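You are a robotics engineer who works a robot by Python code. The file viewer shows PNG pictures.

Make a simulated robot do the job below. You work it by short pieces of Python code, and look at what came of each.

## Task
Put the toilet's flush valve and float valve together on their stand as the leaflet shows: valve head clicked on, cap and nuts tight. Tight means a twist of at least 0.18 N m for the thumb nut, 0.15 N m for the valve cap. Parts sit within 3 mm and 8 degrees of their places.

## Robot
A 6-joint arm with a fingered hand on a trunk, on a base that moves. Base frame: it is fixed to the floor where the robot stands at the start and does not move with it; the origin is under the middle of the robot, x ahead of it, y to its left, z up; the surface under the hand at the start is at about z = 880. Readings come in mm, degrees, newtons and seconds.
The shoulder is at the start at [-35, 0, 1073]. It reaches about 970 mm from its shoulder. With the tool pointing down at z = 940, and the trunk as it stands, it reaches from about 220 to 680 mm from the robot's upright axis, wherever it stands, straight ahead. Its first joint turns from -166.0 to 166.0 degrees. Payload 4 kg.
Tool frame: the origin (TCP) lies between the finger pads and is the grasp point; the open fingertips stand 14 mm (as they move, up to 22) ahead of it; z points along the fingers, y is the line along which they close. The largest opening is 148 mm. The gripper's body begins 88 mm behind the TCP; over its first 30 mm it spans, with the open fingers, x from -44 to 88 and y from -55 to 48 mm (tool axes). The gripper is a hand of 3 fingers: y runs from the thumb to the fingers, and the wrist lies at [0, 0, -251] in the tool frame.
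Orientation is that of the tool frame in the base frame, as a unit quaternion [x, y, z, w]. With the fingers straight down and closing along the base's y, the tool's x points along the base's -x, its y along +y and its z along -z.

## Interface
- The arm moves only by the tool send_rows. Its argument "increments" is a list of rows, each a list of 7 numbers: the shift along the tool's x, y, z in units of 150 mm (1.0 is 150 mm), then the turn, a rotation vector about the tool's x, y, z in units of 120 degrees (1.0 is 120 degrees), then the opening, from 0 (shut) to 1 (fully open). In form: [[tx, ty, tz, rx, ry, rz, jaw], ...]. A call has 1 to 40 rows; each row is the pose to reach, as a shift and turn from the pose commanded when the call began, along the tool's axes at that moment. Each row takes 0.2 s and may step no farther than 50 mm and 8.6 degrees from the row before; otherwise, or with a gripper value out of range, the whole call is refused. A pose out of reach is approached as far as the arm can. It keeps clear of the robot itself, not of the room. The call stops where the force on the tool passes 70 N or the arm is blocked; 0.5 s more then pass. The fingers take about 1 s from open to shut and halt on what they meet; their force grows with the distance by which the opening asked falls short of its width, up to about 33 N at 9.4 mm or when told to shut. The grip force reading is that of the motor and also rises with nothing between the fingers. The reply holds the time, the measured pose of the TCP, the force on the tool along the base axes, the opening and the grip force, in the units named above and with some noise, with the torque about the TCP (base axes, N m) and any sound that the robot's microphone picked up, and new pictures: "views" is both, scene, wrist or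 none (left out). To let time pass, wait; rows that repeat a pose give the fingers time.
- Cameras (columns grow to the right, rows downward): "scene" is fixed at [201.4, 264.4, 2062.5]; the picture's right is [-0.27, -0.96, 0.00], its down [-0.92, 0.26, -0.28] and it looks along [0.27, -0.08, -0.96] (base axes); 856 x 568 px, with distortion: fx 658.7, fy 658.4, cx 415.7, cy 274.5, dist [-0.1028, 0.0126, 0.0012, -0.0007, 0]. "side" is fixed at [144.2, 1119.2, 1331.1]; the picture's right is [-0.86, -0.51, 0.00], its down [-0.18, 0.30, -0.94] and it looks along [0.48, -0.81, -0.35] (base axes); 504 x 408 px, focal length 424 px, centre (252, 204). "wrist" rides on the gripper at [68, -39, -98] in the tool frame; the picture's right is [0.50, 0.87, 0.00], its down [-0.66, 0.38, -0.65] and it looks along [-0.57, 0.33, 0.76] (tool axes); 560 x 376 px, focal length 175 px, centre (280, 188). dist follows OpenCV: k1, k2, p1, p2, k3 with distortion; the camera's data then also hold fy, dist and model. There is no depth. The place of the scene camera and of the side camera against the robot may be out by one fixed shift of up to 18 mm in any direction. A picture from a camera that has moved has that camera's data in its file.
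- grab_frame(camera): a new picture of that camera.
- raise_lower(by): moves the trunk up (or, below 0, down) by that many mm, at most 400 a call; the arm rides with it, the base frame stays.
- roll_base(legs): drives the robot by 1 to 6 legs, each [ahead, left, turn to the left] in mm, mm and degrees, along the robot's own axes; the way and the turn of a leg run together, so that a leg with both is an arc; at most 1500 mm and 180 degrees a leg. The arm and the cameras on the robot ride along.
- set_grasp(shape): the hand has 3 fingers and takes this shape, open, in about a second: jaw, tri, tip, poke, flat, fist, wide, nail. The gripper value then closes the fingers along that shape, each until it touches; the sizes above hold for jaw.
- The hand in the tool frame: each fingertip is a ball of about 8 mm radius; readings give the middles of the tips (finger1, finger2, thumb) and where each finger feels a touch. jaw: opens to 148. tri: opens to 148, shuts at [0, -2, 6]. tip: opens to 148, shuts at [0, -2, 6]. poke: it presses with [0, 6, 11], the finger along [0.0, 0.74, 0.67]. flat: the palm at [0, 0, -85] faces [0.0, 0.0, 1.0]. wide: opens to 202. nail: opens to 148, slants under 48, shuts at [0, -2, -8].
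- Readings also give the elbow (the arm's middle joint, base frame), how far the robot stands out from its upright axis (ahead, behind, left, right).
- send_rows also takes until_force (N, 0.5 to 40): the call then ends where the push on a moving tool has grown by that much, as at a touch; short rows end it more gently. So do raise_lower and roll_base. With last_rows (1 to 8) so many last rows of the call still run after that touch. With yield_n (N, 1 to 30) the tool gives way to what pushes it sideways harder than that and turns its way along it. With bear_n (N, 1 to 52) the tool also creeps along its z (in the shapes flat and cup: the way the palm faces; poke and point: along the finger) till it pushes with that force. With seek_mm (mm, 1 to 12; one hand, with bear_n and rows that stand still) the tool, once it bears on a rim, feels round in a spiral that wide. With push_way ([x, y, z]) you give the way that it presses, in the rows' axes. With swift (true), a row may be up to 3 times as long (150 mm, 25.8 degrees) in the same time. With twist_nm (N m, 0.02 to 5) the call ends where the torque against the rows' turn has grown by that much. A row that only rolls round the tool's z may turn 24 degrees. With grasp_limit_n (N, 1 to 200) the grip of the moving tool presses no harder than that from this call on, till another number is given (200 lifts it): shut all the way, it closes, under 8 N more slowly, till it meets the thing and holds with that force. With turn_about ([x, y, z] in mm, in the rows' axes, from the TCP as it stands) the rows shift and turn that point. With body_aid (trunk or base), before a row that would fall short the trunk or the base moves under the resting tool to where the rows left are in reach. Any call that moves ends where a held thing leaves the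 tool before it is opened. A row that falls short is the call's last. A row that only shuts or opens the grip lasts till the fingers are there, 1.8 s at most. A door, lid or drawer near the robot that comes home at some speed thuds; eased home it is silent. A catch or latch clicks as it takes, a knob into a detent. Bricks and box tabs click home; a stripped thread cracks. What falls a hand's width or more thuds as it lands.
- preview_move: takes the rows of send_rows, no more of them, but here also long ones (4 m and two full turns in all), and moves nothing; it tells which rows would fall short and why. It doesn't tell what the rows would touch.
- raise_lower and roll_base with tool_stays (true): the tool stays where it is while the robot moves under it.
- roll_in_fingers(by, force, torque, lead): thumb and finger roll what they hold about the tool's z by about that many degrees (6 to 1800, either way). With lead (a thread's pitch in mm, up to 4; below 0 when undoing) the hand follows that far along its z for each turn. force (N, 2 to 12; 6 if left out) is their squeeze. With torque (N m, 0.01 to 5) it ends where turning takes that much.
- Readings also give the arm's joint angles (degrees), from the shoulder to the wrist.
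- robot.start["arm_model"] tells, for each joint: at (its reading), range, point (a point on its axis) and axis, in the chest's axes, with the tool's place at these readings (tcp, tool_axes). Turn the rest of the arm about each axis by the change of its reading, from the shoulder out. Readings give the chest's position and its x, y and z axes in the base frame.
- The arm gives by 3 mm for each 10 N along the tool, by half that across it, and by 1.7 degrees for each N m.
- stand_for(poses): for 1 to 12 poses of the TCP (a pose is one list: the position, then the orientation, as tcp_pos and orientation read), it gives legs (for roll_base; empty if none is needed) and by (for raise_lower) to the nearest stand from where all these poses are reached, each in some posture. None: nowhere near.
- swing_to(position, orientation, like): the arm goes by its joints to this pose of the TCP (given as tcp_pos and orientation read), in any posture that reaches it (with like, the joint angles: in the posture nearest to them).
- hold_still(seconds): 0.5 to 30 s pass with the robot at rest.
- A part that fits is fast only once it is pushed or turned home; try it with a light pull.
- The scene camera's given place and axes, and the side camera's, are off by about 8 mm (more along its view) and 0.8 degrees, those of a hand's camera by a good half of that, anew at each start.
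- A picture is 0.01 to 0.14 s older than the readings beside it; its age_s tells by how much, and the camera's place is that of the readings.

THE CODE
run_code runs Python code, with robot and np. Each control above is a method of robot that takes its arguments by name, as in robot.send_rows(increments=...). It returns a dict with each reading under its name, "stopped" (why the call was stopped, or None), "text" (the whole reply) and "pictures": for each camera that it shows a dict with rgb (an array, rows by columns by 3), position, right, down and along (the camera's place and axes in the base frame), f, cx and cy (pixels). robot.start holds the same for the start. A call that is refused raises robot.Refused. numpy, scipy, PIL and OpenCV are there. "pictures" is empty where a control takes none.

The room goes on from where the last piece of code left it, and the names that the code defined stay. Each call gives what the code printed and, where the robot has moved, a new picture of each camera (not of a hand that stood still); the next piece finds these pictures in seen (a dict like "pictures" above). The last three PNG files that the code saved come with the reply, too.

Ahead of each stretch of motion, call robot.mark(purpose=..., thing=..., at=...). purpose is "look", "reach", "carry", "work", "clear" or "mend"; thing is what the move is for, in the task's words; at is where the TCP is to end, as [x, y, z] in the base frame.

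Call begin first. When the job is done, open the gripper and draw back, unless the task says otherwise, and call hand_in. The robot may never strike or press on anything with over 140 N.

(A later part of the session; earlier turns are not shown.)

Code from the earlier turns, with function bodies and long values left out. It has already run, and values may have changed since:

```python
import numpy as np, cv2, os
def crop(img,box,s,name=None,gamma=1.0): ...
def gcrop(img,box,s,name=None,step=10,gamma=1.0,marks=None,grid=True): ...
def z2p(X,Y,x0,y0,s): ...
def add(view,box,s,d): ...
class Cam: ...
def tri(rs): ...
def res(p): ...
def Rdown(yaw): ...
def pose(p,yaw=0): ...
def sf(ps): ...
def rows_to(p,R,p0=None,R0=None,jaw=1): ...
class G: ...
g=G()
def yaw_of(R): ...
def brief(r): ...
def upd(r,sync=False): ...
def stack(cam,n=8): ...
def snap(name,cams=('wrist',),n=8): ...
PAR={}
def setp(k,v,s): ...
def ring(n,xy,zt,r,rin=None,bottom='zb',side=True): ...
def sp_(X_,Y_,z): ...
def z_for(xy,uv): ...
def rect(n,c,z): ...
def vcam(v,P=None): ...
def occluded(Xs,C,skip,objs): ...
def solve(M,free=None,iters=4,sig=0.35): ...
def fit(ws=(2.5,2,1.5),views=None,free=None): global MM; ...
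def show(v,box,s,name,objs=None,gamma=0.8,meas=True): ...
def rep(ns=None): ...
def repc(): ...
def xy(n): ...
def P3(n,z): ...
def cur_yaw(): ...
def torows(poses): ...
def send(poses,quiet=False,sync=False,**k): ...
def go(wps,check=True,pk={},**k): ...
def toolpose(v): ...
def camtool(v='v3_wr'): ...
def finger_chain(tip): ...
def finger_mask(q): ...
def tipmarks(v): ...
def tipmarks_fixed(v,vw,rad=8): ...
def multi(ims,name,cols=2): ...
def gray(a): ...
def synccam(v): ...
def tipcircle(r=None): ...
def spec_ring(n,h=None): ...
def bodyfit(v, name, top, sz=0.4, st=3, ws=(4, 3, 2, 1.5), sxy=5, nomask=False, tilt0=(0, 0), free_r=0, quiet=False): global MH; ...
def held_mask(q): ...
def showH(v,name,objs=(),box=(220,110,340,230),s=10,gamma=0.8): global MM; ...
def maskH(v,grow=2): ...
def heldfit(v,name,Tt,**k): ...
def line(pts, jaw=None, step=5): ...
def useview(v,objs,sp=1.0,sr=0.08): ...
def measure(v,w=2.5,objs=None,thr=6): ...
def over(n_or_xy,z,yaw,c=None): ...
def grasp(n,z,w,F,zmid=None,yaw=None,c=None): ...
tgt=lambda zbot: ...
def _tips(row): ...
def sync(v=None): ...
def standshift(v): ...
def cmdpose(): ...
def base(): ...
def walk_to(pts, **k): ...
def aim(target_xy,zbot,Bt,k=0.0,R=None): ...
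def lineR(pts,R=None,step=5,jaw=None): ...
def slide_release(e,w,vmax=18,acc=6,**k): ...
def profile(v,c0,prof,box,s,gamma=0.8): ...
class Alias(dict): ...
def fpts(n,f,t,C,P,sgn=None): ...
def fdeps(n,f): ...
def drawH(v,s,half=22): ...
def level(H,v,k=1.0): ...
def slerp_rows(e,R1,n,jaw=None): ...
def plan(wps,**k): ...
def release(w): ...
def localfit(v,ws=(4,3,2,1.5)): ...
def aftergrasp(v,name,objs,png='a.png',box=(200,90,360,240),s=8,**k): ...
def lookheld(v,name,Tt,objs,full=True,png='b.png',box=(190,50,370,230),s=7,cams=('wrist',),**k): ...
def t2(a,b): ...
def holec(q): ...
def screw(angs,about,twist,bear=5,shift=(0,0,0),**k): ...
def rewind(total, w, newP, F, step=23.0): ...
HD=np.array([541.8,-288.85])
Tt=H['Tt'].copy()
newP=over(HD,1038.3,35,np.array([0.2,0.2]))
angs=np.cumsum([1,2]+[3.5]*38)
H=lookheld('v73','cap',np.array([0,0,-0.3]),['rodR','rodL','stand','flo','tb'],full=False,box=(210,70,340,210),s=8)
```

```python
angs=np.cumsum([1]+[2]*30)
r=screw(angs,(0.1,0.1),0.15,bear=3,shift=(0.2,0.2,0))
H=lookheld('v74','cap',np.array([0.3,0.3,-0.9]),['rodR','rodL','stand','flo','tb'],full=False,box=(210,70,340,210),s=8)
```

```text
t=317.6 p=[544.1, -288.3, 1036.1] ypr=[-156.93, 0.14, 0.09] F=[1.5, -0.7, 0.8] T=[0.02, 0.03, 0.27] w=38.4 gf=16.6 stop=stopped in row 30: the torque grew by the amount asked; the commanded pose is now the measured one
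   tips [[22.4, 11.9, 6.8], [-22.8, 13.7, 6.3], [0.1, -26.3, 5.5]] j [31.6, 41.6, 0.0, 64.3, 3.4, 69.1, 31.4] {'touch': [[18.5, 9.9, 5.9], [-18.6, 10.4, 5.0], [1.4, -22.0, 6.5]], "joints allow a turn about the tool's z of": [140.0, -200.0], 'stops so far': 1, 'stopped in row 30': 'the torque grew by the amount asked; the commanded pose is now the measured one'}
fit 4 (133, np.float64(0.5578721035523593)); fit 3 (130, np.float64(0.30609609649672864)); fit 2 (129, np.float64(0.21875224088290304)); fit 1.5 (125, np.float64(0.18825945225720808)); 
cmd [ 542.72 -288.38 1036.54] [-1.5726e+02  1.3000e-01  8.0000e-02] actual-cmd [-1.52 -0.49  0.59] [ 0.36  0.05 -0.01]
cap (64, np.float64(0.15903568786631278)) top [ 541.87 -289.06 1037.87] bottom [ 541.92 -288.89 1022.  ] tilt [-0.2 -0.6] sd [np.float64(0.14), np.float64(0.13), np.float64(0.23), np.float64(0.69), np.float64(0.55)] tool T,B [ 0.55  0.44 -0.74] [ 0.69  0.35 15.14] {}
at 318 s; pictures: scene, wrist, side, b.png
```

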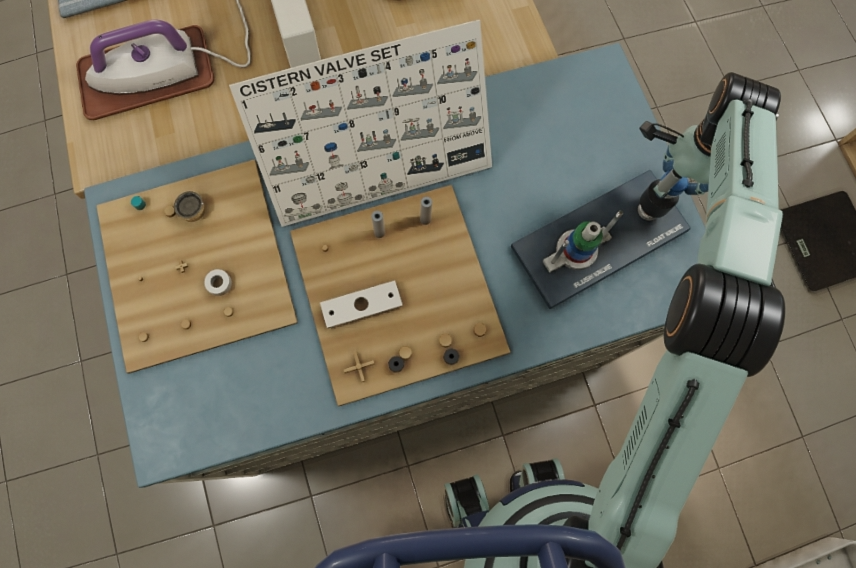

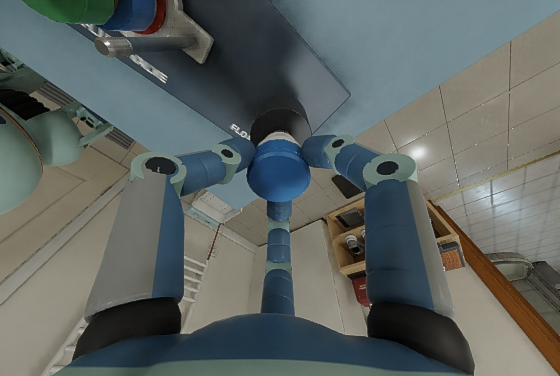

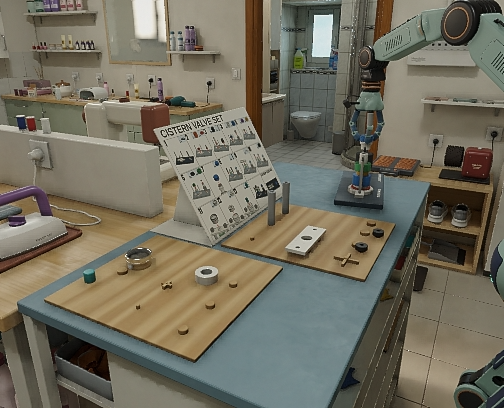

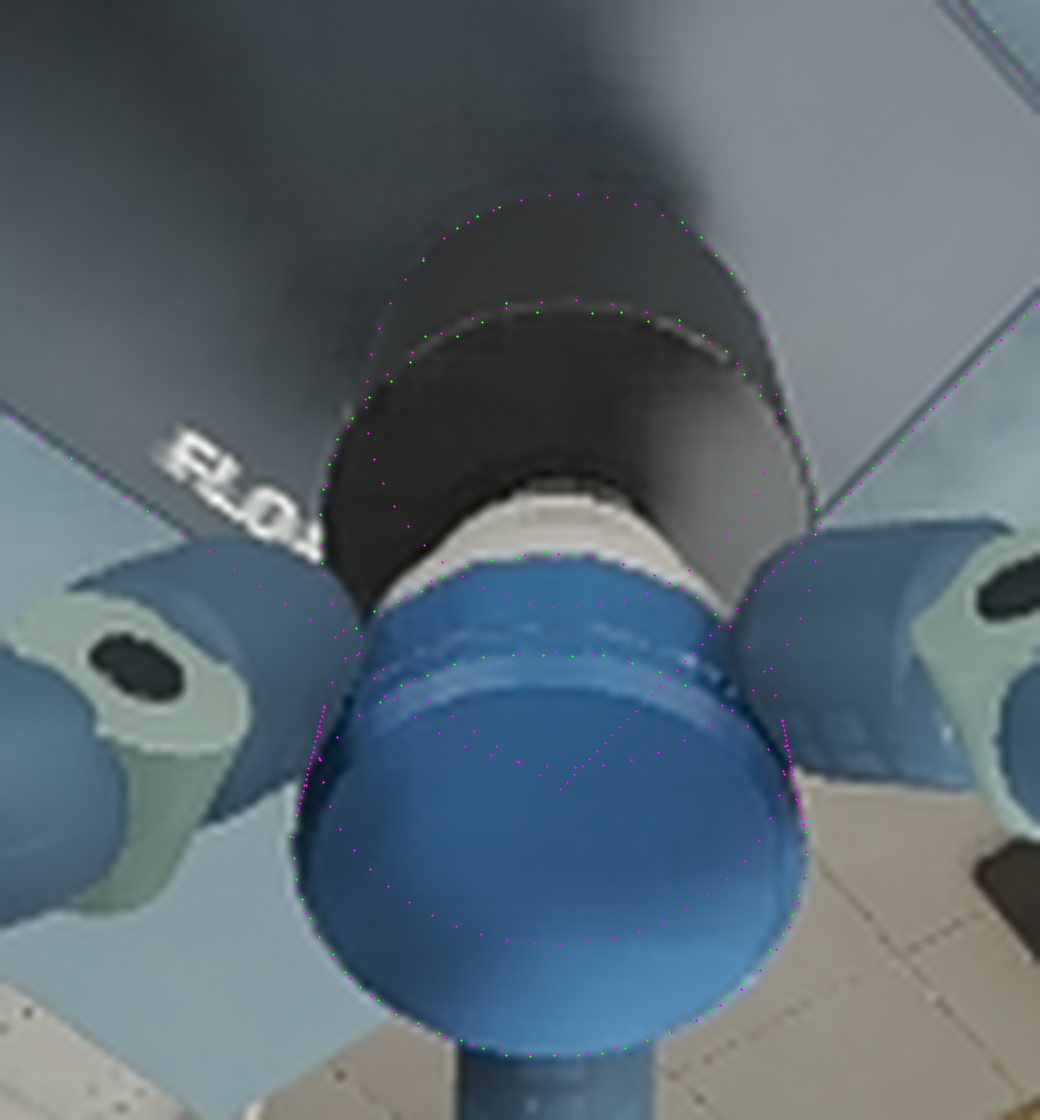

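```python
robot.mark(purpose='clear',thing='valve cap',at=[542.5,-288.5,1078.0])
r=release(53)
robot.mark(purpose='reach',thing='grey sleeve',at=[float(v) for v in over('slB',946,-105.8)])
e=over('slB',1002,-105.8)
r=go([((542.3,-288,1082),-155,50,14),((600,0,1066),-115,38,60),(np.r_[e[0]-1,e[1]-5,1030],-105.8,36,18),(e,-105.8,36)])
snap('v75'); useview('v75_wr',['slA','slB','RB','rodR','rodL','stand','tb','flo'])
localfit('v75_wr'); fit((2,1.5)); sync('v75_wr'); rep(['slA','slB','rodR','rodL'])
show('v75_wr',(200,80,360,240),7,'a.png')
```

```text
t=318.6 p=[543.8, -288.2, 1035.9] ypr=[-157.27, 0.02, 0.11] F=[0.3, 0.5, -0.2] T=[0.03, -0.01, -0.01] w=54.4 gf=0.0 stop=None
   tips [[30.1, 16.7, 5.6], [-29.6, 17.1, 4.8], [0.3, -34.3, 5.3]] j [31.7, 41.6, 0.0, 64.4, 3.4, 69.0, 31.8] {'mean force': [0.62, -0.04, 0.81], "joints allow a turn about the tool's z of": [140.0, -200.0], 'stops so far': 1}
t=322.0 p=[633.9, 123.8, 1001.5] ypr=[-105.69, 0.11, -0.23] F=[0.8, 0.0, -0.4] T=[-0.02, 0.01, 0.03] w=35.5 gf=0.1 stop=None
   tips [[21.6, 13.1, 6.2], [-21.4, 12.6, 5.6], [0.0, -25.7, 5.7]] j [-8.7, 40.6, 0.0, 70.7, -1.2, 62.9, 22.2] {"joints allow a turn about the tool's z of": [150.0, -190.0], 'stops so far': 1}
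fit 4 (237, np.float64(0.26689398913186896)); fit 3 (225, np.float64(0.26839181183029653)); fit 2 (219, np.float64(0.24425857011835006)); fit 1.5 (217, np.float64(0.24068613528022748)); 
fit 2 (24691, np.float64(0.19304963986211807)); fit 1.5 (24236, np.float64(0.18644062909241943)); 
cmd [ 634.14  125.48 1002.18] [-1.0581e+02  0.0000e+00  1.0000e-02] actual-cmd [-3.06 -1.76 -0.04] [ 0.17  0.08 -0.18]
slA x=630.0(0.2) y=215.7(0.2) z=974.6(0.1) r=9.8(0.0) ri=4.4(0.0)
slB x=633.7(0.2) y=125.8(0.2) z=974.8(0.1) r=9.7(0.0) ri=4.2(0.1)
rodR x=514.9(0.2) y=-181.6(0.2) z=1022.2(0.2) r=3.9(0.0)
rodL x=487.9(0.2) y=-74.8(0.2) z=1023.9(0.2) r=3.9(0.0)
at 322 s; pictures: scene, wrist, side, a.png
```

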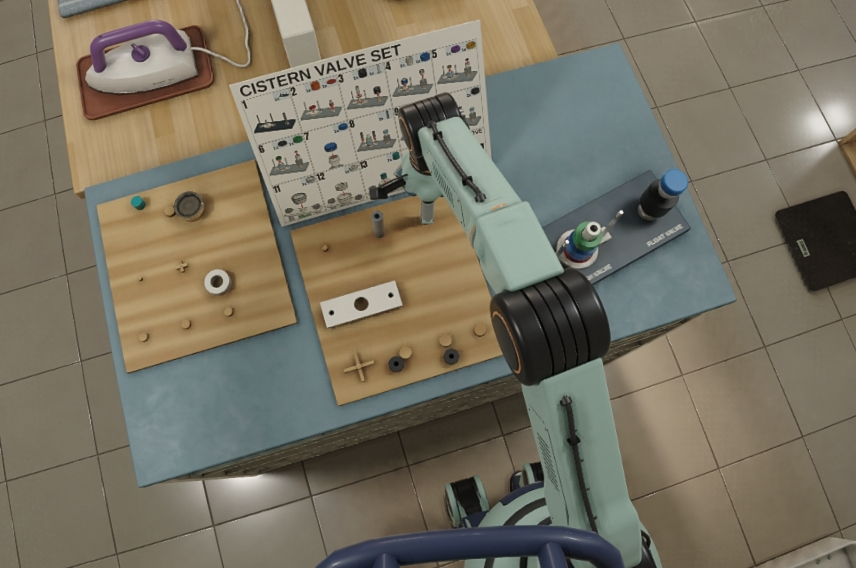

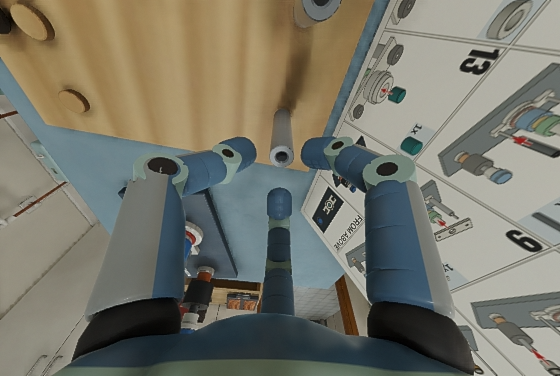

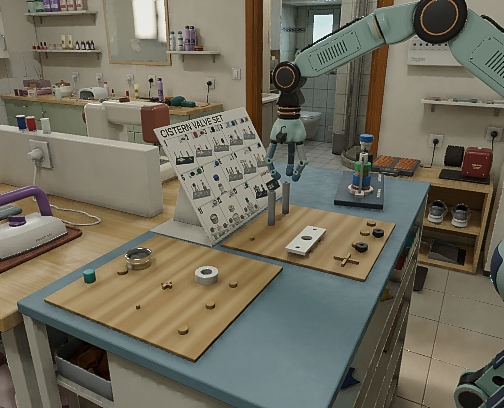

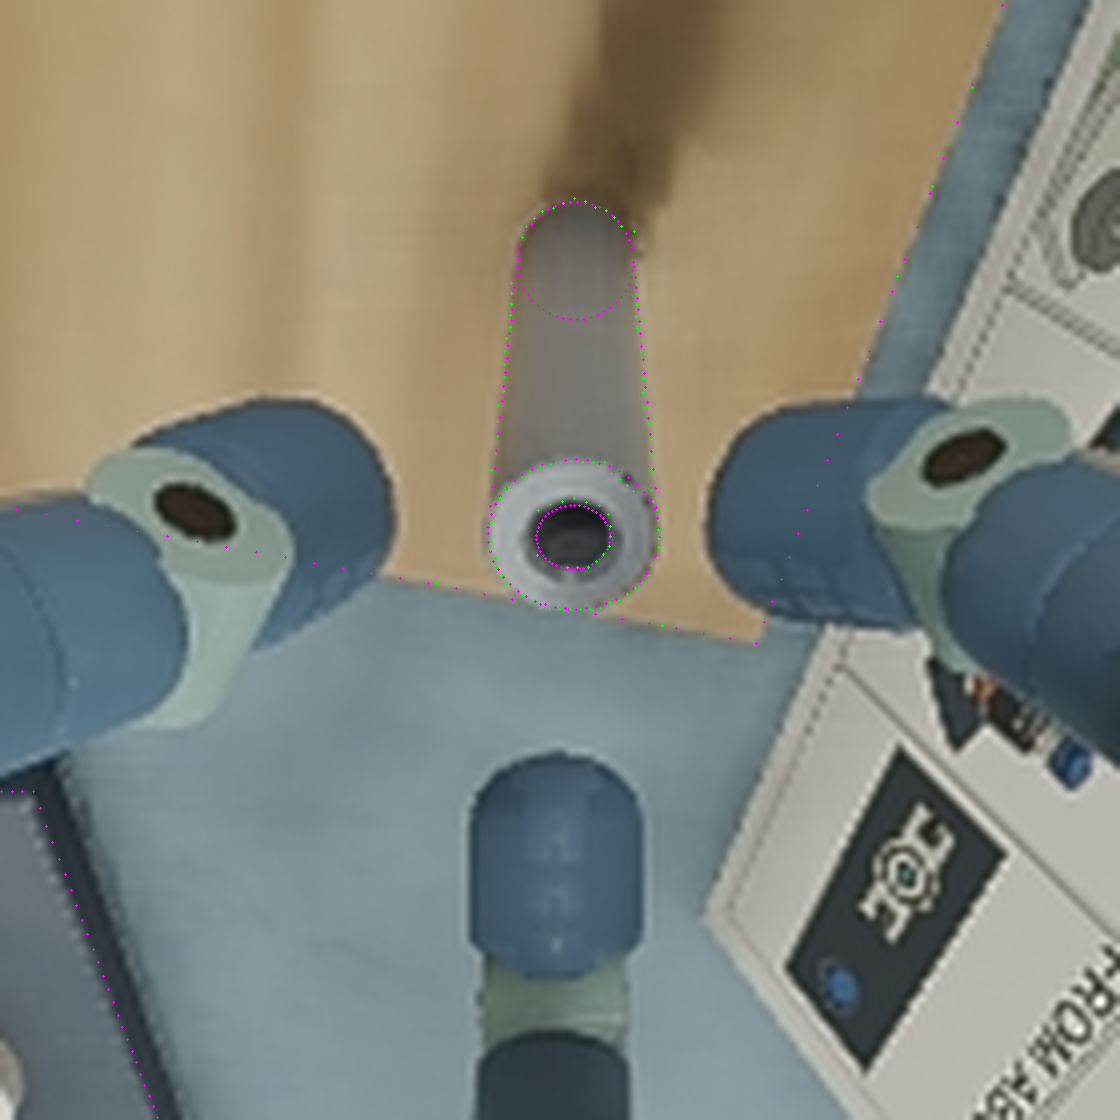

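```python
spec_ring('slB'); spec_ring('slA')
e=over('slB',944,-105.8)+[1.4,1.5,0]
r=go([(np.r_[e[:2],985],-105.8,36,10),(e,-105.8,27)],pk=dict(vmax=16,acc=4))
snap('v76'); useview('v76_wr',['slA','slB','RB','rodR','rodL','stand'])
localfit('v76_wr'); p=sync('v76_wr'); print('sleeve in tool',toolpose('v76_wr')[1].inv().apply(P3('slB',935)-p).round(2), g.tips.round(1), g.tips.mean(0))
show('v76_wr',(200,80,360,240),7,'a.png')
```

```text
t=323.8 p=[635.2, 127.7, 944.0] ypr=[-105.69, 0.27, -0.21] F=[0.4, -0.3, 0.5] T=[0.0, 0.03, -0.02] w=27.6 gf=0.0 stop=None
   tips [[19.6, 11.1, 6.1], [-17.7, 11.6, 5.8], [-0.5, -22.3, 5.6]] j [-8.9, 45.1, 0.0, 72.1, -1.3, 56.9, 22.4] {"joints allow a turn about the tool's z of": [150.0, -190.0], 'stops so far': 1}
fit 4 (135, np.float64(0.2901679447035479)); fit 3 (136, np.float64(0.23631497119260322)); fit 2 (135, np.float64(0.2266920978077956)); fit 1.5 (132, np.float64(0.20673094134125186)); 
cmd [635.32 127.24 943.83] [-1.0581e+02 -1.0000e-02 -2.0000e-02] actual-cmd [-1.81 -1.13  1.17] [ 0.21  0.15 -0.09]
sleeve in tool [-0.2   0.25 10.  ] [[ 18.9  11.1   6.1]
 [-18.1  11.    5.9]
 [ -0.1 -21.7   6. ]] [0.21694748 0.13247587 6.00067479]
at 324 s; pictures: scene, wrist, side, a.png
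```

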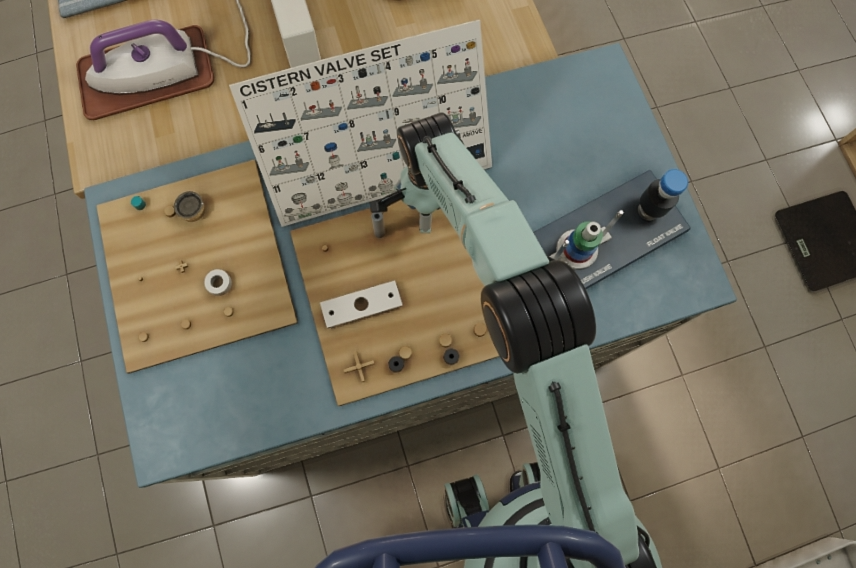

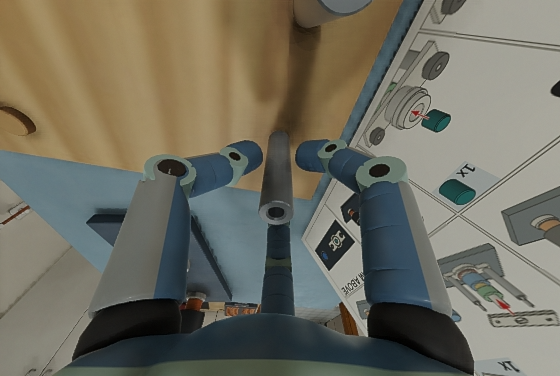

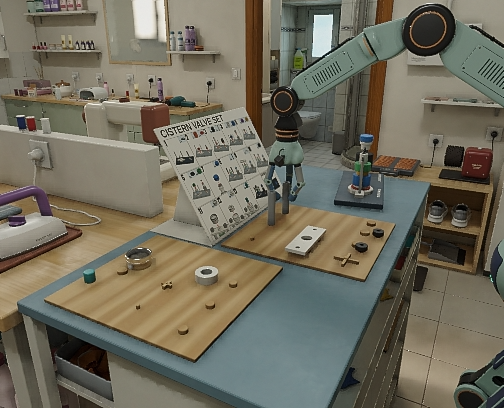

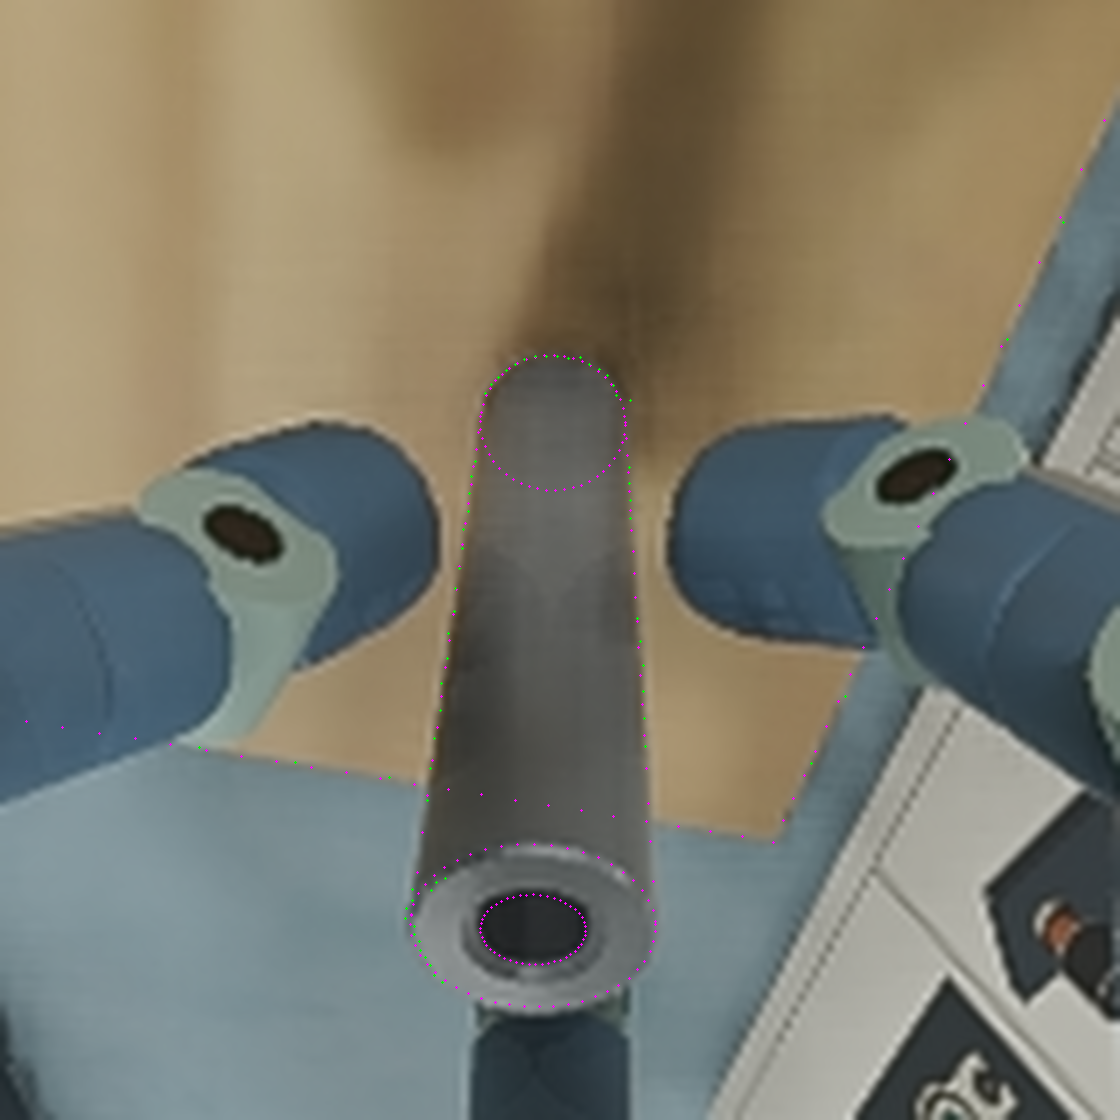

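```python
r=send([(g.P.copy(),g.R,0,g.yaw)],grasp_limit_n=7.5)
H=aftergrasp('v77','slB',['slA','RB','stand'],box=(210,110,350,240),s=8)
```

```text
t=325.1 p=[635.1, 127.7, 944.1] ypr=[-105.69, 0.11, -0.23] F=[0.5, 0.4, 0.3] T=[-0.01, 0.02, 0.01] w=14.5 gf=5.2 stop=None
   tips [[12.6, 8.1, 4.9], [-14.0, 9.6, 6.1], [0.0, -14.8, 6.3]] j [-8.9, 45.1, 0.0, 72.2, -1.3, 56.9, 22.4] {'mean force': [-0.3, -0.15, 0.36], 'touch': [[8.4, 5.2, 5.2], [-8.2, 4.8, 5.9], [-0.5, -9.0, 6.1]], "joints allow a turn about the tool's z of": [150.0, -190.0], 'stops so far': 1}
fit 3 (66, np.float64(0.15955107879045693)); fit 2 (74, np.float64(0.1538425701903592)); fit 1.5 (75, np.float64(0.16696334714048697)); 
slB (113, np.float64(0.30929266710030134)) top [633.84 127.21 975.21] bottom [634.85 126.91 886.15] tilt [-0.7  0.2] sd [np.float64(0.09), np.float64(0.3), np.float64(0.26), np.float64(0.11), np.float64(0.18)] tool T,B [  0.84  -0.06 -30.7 ] [ 1.12  1.15 58.36] {}
cmd [635.26 127.19 943.82] [-1.058e+02 -1.000e-02 -1.000e-02] actual-cmd [-1.67 -0.9   0.7 ] [ 0.21  0.15 -0.14]
[[12.9, 8.1, 5.1], [-14.0, 9.0, 6.0], [-0.2, -15.0, 6.1]]
at 325 s; pictures: scene, wrist, side, a.png
```

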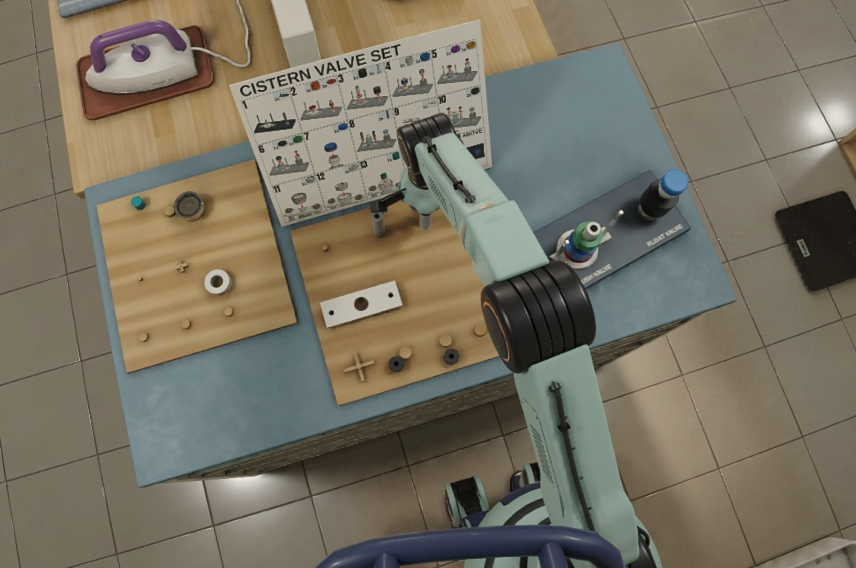

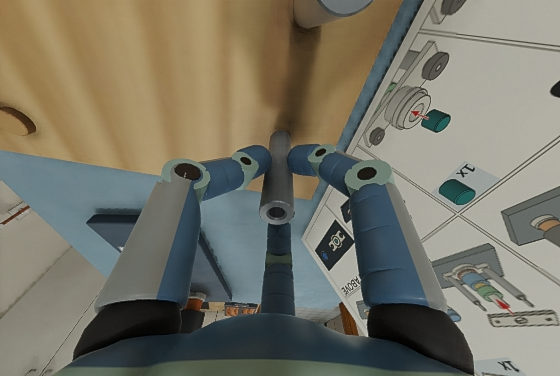

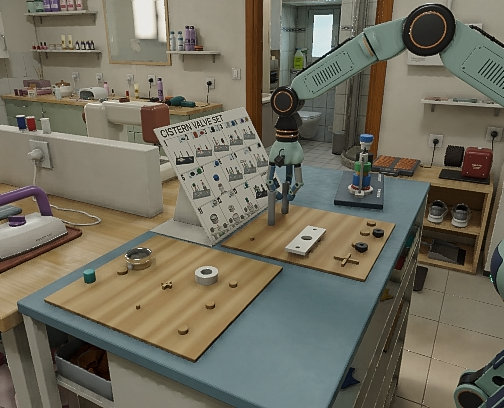

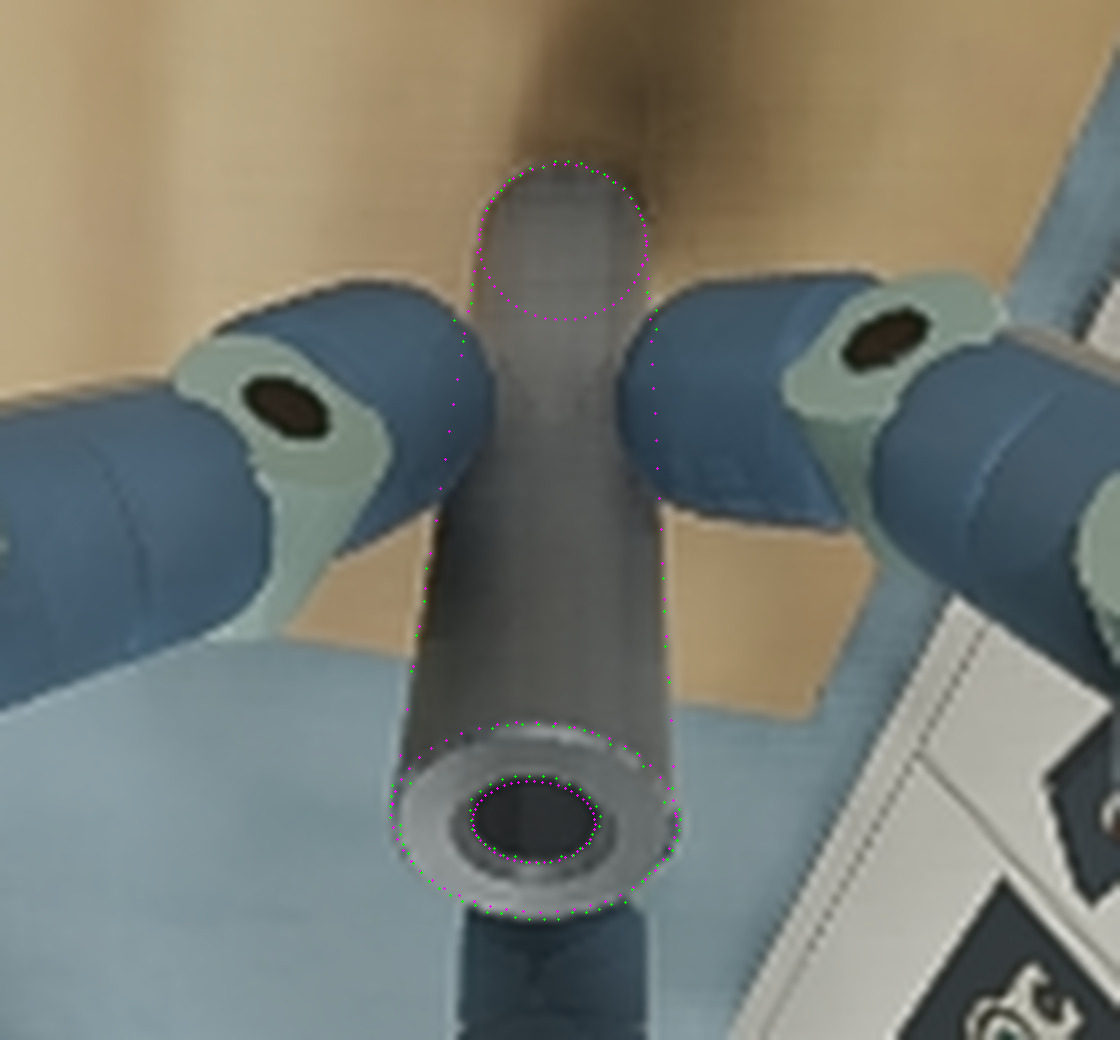

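```python
Tt,Bt=H['Tt'].copy(),H['Bt'].copy()
e=aim(xy('rodR'),1023+12,Bt,0,Rdown(-105.8))+[0.8,1.2,0]
robot.mark(purpose='carry',thing='grey sleeve',at=[float(e[0]),float(e[1]),967.5])
r=go([((635.2,127.2,1000),-105.8,0,25),((590,10,1108),-105.8,0,50),(np.r_[e[0]+2,e[1]+5,1110],-105.8,0,14),(e,-105.8,0)],pk=dict(vmax=36,acc=7),grasp_limit_n=9)
H=lookheld('v78','slB',Tt,['rodR','rodL','stand','flo','tb','seat'],box=(210,90,350,240),s=8,cams=('wrist','side','scene'))
print(xy('rodR'),PAR['rodR.z'])
```

```text
t=329.0 p=[514.8, -181.0, 1093.6] ypr=[-105.69, 0.11, -0.23] F=[-0.2, -0.3, 0.1] T=[-0.01, 0.04, -0.03] w=14.6 gf=6.2 stop=None
   tips [[12.6, 8.1, 4.9], [-13.6, 8.6, 5.1], [0.0, -13.6, 6.2]] j [24.3, 25.4, 0.0, 82.9, 2.5, 66.3, -12.2] {'touch': [[6.9, 6.3, 5.8], [-9.6, 5.5, 6.2], [-1.0, -8.9, 5.9]], "joints allow a turn about the tool's z of": [180.0, -160.0], 'stops so far': 1}
fit 4 (216, np.float64(0.23160509754002606)); fit 3 (221, np.float64(0.2172137684357771)); fit 2 (216, np.float64(0.20579560958913645)); fit 1.5 (206, np.float64(0.19713699166522808)); 
fit 2 (25104, np.float64(0.1932275636022816)); fit 1.5 (24649, np.float64(0.18635513743637075)); 
cmd [ 514.37 -181.27 1093.36] [-105.8    0.     0. ] actual-cmd [-1.87 -2.01  0.47] [ 0.16  0.16 -0.13]
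slB (120, np.float64(0.31824444552050557)) top [ 513.38 -183.87 1124.72] bottom [ 513.43 -181.46 1035.69] tilt [-0.  -1.5] sd [np.float64(0.09), np.float64(0.29), np.float64(0.25), np.float64(0.11), np.float64(0.16)] tool T,B [ -0.42   0.93 -30.88] [ 2.18  0.54 58.14] {}
[ 514.87861182 -181.55285554] 1022.4663918308894
at 329 s; pictures: scene, wrist, side, b.png
```

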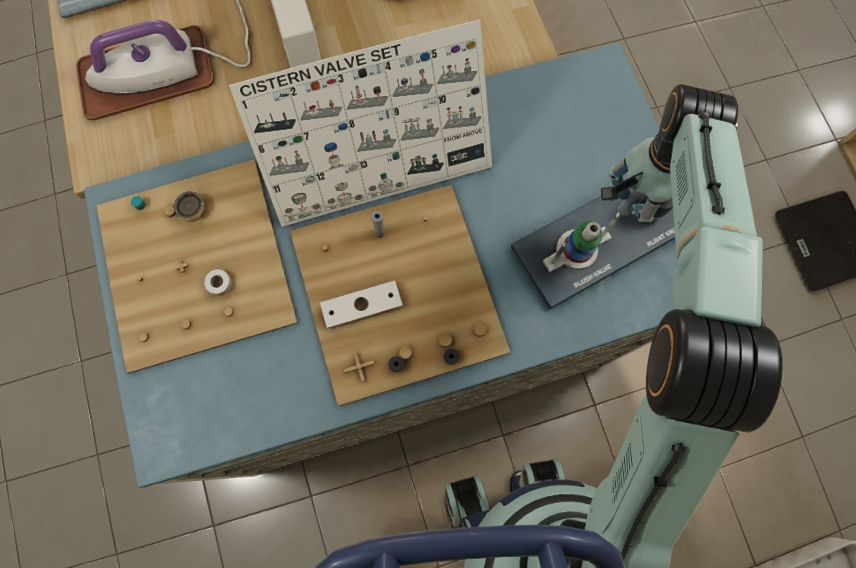

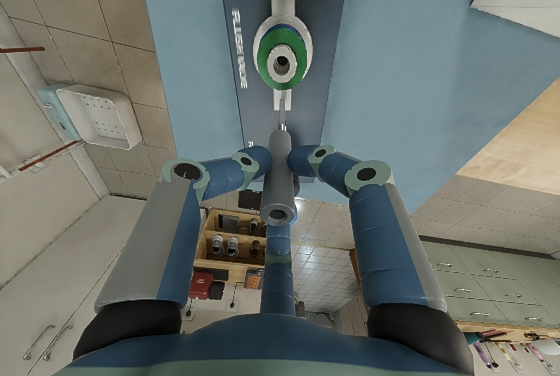

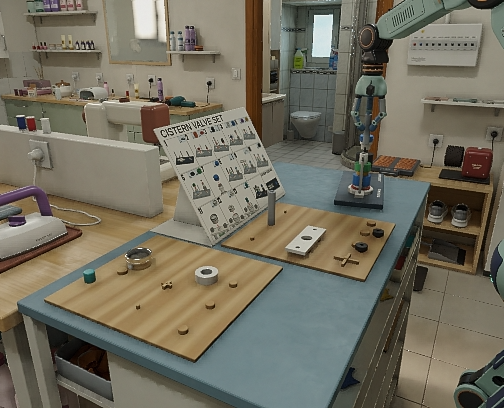

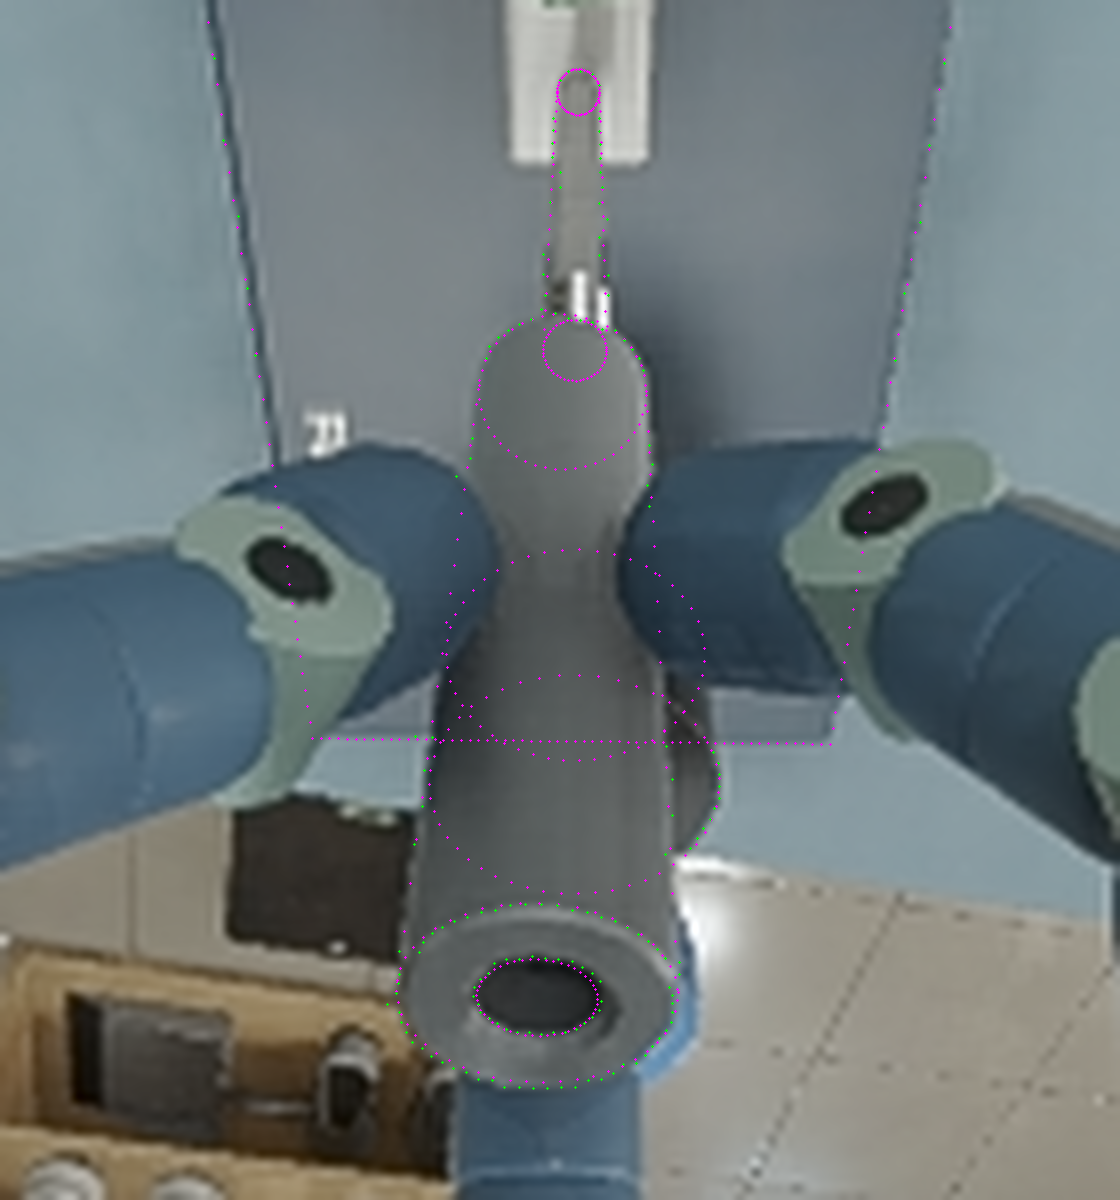

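```python
Tt,Bt=H['Tt'].copy(),H['Bt'].copy()
R1=level(H,'v78_wr',0.85)
e=aim(xy('rodR'),1026.5,Bt,0.65,R1)
print(e,g.P)
r=send(slerp_rows(e,R1,5))
H=lookheld('v79','slB',Tt,['rodR','rodL','stand','flo','tb','seat'],full=False,box=(250,105,310,160),s=16)
```

```text
[ 515.02153891 -180.86120769 1084.67078531] [ 514.37048953 -181.26788816 1093.36392979]
t=330.2 p=[516.3, -180.7, 1084.3] ypr=[-105.68, 0.32, -1.1] F=[1.8, 0.7, 0.4] T=[-0.02, 0.0, 0.01] w=14.0 gf=6.7 stop=None
   tips [[13.4, 8.3, 4.9], [-13.6, 8.6, 5.1], [0.0, -13.6, 6.2]] j [23.6, 25.6, 0.0, 84.1, 1.6, 64.4, -11.2] {'touch': [[7.8, 4.1, 5.8], [-10.0, 5.5, 5.7], [-1.1, -9.6, 5.4]], "joints allow a turn about the tool's z of": [180.0, -160.0], 'stops so far': 1}
fit 4 (234, np.float64(0.22516214092986866)); fit 3 (231, np.float64(0.21110712181452165)); fit 2 (223, np.float64(0.213983331583683)); fit 1.5 (219, np.float64(0.20695462383157498)); 
cmd [ 515.05 -180.77 1084.59] [-1.058e+02  3.000e-02 -1.310e+00] actual-cmd [-1.2  -0.35  0.25] [0.24 0.18 0.23]
slB (120, np.float64(0.33697652056648353)) top [ 514.86 -179.78 1115.96] bottom [ 514.14 -180.82 1026.9 ] tilt [0.5 0.7] sd [np.float64(0.09), np.float64(0.31), np.float64(0.25), np.float64(0.11), np.float64(0.17)] tool T,B [  0.97   0.66 -31.15] [ 1.48  0.1  57.91] {}
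at 330 s; pictures: scene, wrist, side, b.png
```

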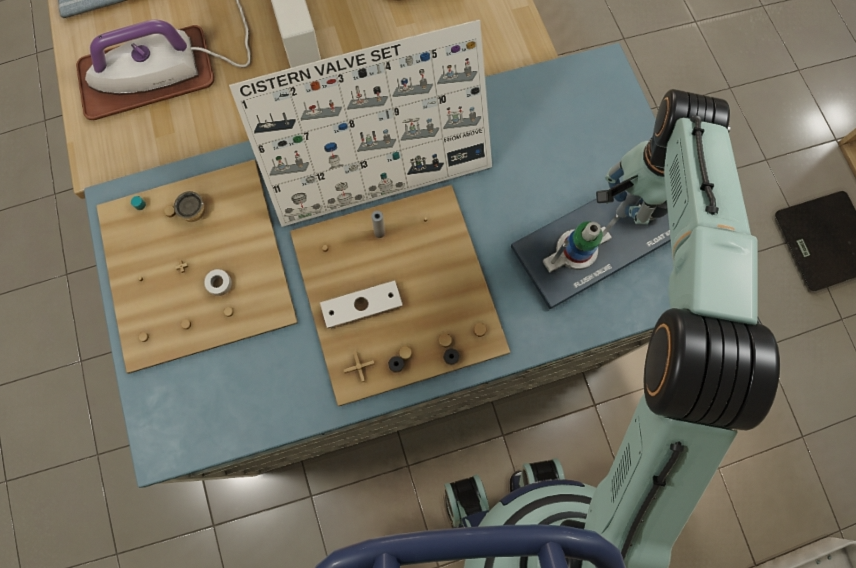

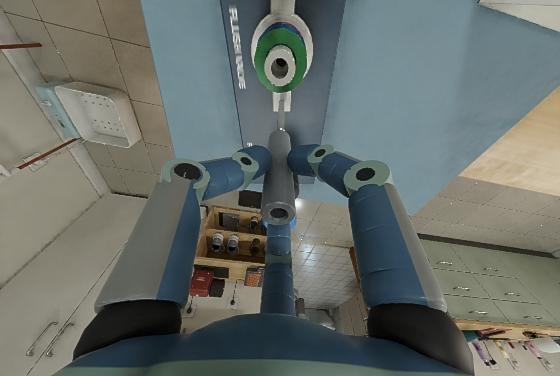

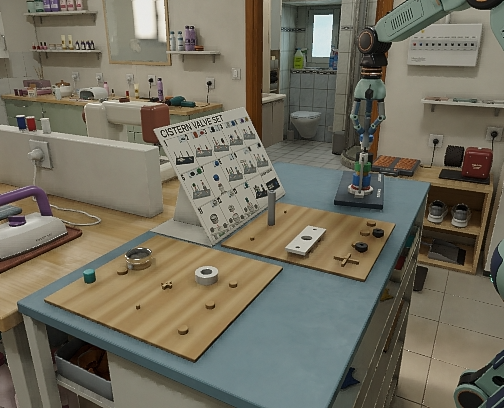

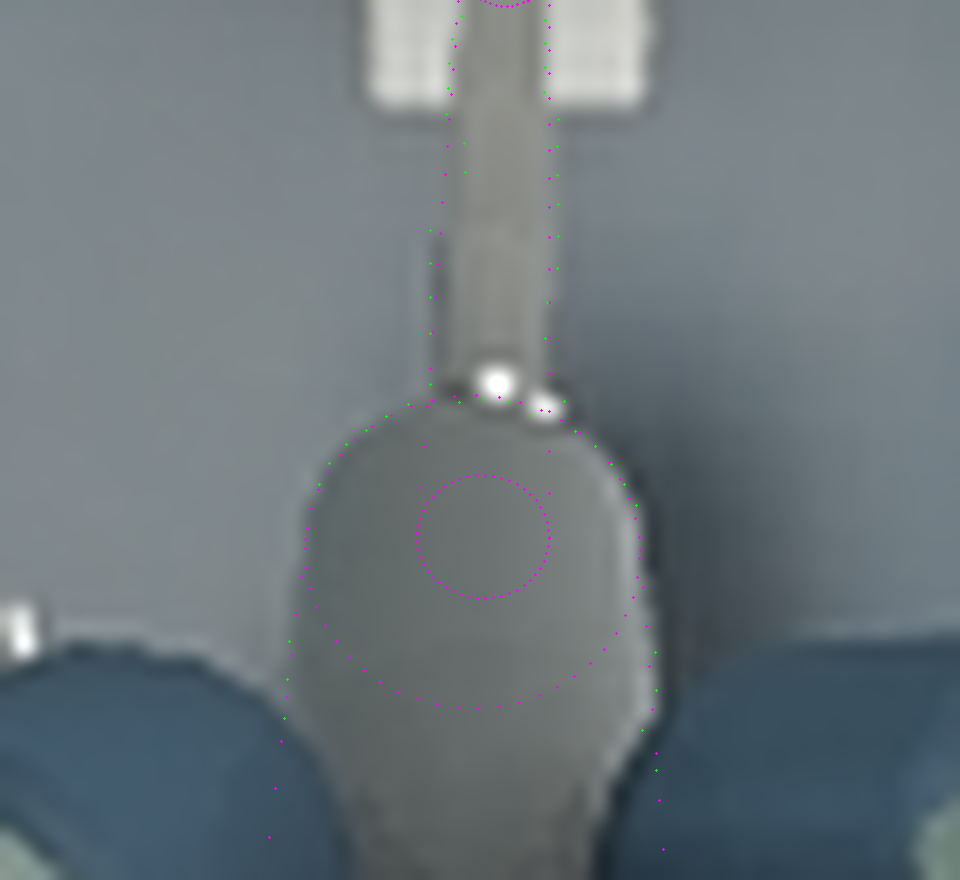

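```python
Tt,Bt=H['Tt'].copy(),H['Bt'].copy()
x,y=g.P[0]+0.65,g.P[1]-0.6
r=send([((x,y,z),g.R,0,g.yaw) for z in (1083.5,1082,1080.5,1079,1077,1074,1070,1066,1062)],until_force=3)
H=lookheld('v80','slB',Tt,['rodR','rodL','stand','flo','tb','seat'],full=False,box=(210,90,350,240),s=7)
```

```text
t=332.5 p=[515.5, -182.3, 1063.1] ypr=[-105.78, 0.13, -0.96] F=[0.2, 0.9, 0.8] T=[0.04, -0.02, 0.0] w=14.0 gf=6.2 stop=None
   tips [[13.4, 8.3, 4.9], [-13.6, 8.6, 5.1], [0.0, -13.6, 6.2]] j [23.7, 27.0, 0.0, 85.5, 1.7, 61.6, -11.4] {'touch': [[8.6, 4.3, 5.7], [-9.8, 5.3, 6.7], [-0.2, -8.8, 5.8]], "joints allow a turn about the tool's z of": [180.0, -160.0], 'stops so far': 1}
fit 4 (227, np.float64(0.26141226336424433)); fit 3 (224, np.float64(0.20695268180873533)); fit 2 (220, np.float64(0.2049139659546855)); fit 1.5 (216, np.float64(0.19551319604838885)); 
cmd [ 515.82 -181.14 1062.02] [-1.0579e+02  3.0000e-02 -1.3200e+00] actual-cmd [-1.43 -1.91  0.75] [0.24 0.19 0.22]
slB (118, np.float64(0.3502150404195107)) top [ 515.05 -182.15 1094.21] bottom [ 514.92 -181.42 1005.15] tilt [ 0.1 -0.5] sd [np.float64(0.09), np.float64(0.3), np.float64(0.25), np.float64(0.1), np.float64(0.17)] tool T,B [  0.43   0.45 -31.46] [ 2.84 -0.   57.57] {}
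at 333 s; pictures: scene, wrist, side, b.png
```

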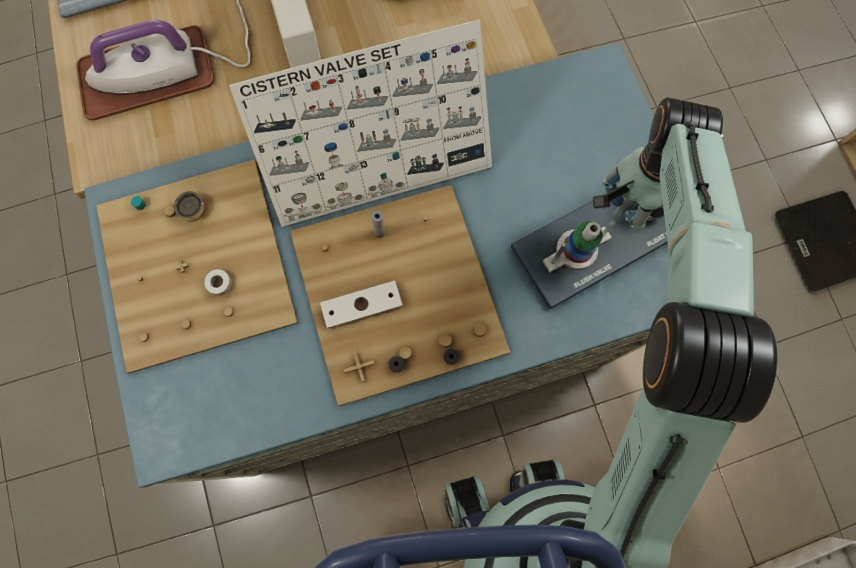

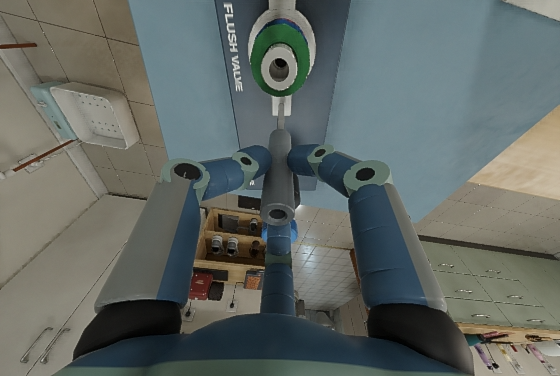

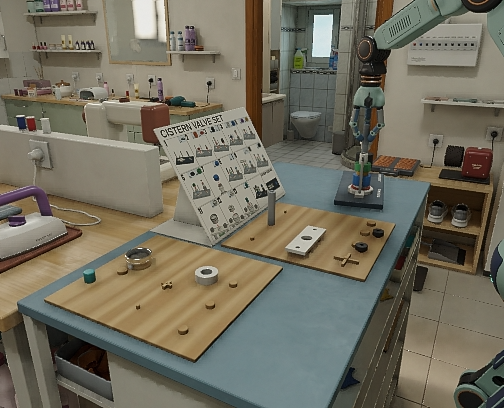

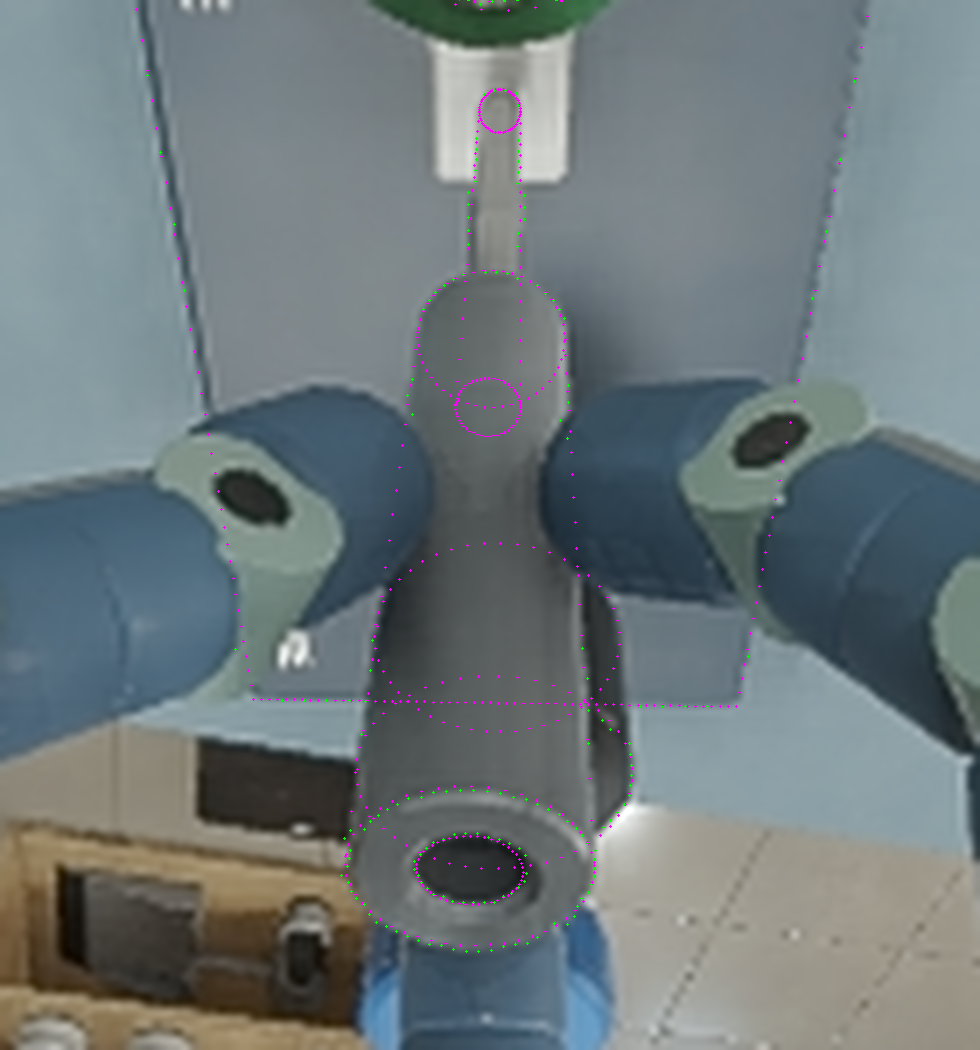

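```python
g.yaw=-105.8
r=slide_release((g.P[0]-0.2,g.P[1]+0.3,908.5+57.6+1.0),30)
snap('v81',('wrist','side')); useview('v81_wr',['rodR','stand','flo','tb','seat']); localfit('v81_wr'); sync('v81_wr')
Hs=bodyfit('v81_wr','slB',np.r_[xy('rodR'),998],sz=3,sxy=0.7,st=0.7,nomask=True)
showH('v81_wr','a.png',box=(210,90,350,290),s=5)
```

```text
t=335.3 p=[515.6, -181.8, 965.1] ypr=[-105.69, 0.02, -0.16] F=[1.0, -1.0, 0.4] T=[0.0, -0.02, -0.01] w=30.3 gf=0.1 stop=None
   tips [[19.4, 11.1, 5.1], [-21.2, 12.1, 5.2], [-1.1, -23.4, 6.5]] j [23.5, 34.1, 0.0, 90.6, 3.0, 49.6, -12.4] {"joints allow a turn about the tool's z of": [180.0, -160.0], 'stops so far': 1}
fit 4 (204, np.float64(0.2384349576793339)); fit 3 (199, np.float64(0.22699083457045982)); fit 2 (196, np.float64(0.202187545989783)); fit 1.5 (179, np.float64(0.17475034255012478)); 
cmd [ 515.59 -181.07  967.29] [-1.0581e+02  0.0000e+00  1.0000e-02] actual-cmd [-1.53 -1.17 -0.62] [ 0.15 -0.01 -0.27]
slB (97, np.float64(0.3331898653844472)) top [ 514.78 -180.95  999.41] bottom [ 514.8  -180.35  910.35] tilt [-0.  -0.4] sd [np.float64(0.1), np.float64(0.33), np.float64(0.3), np.float64(0.21), np.float64(0.42)] tool T,B [  1.29   0.4  -32.75] [ 2.25  0.12 56.31] {}
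at 335 s; pictures: scene, wrist, side, a.png
```

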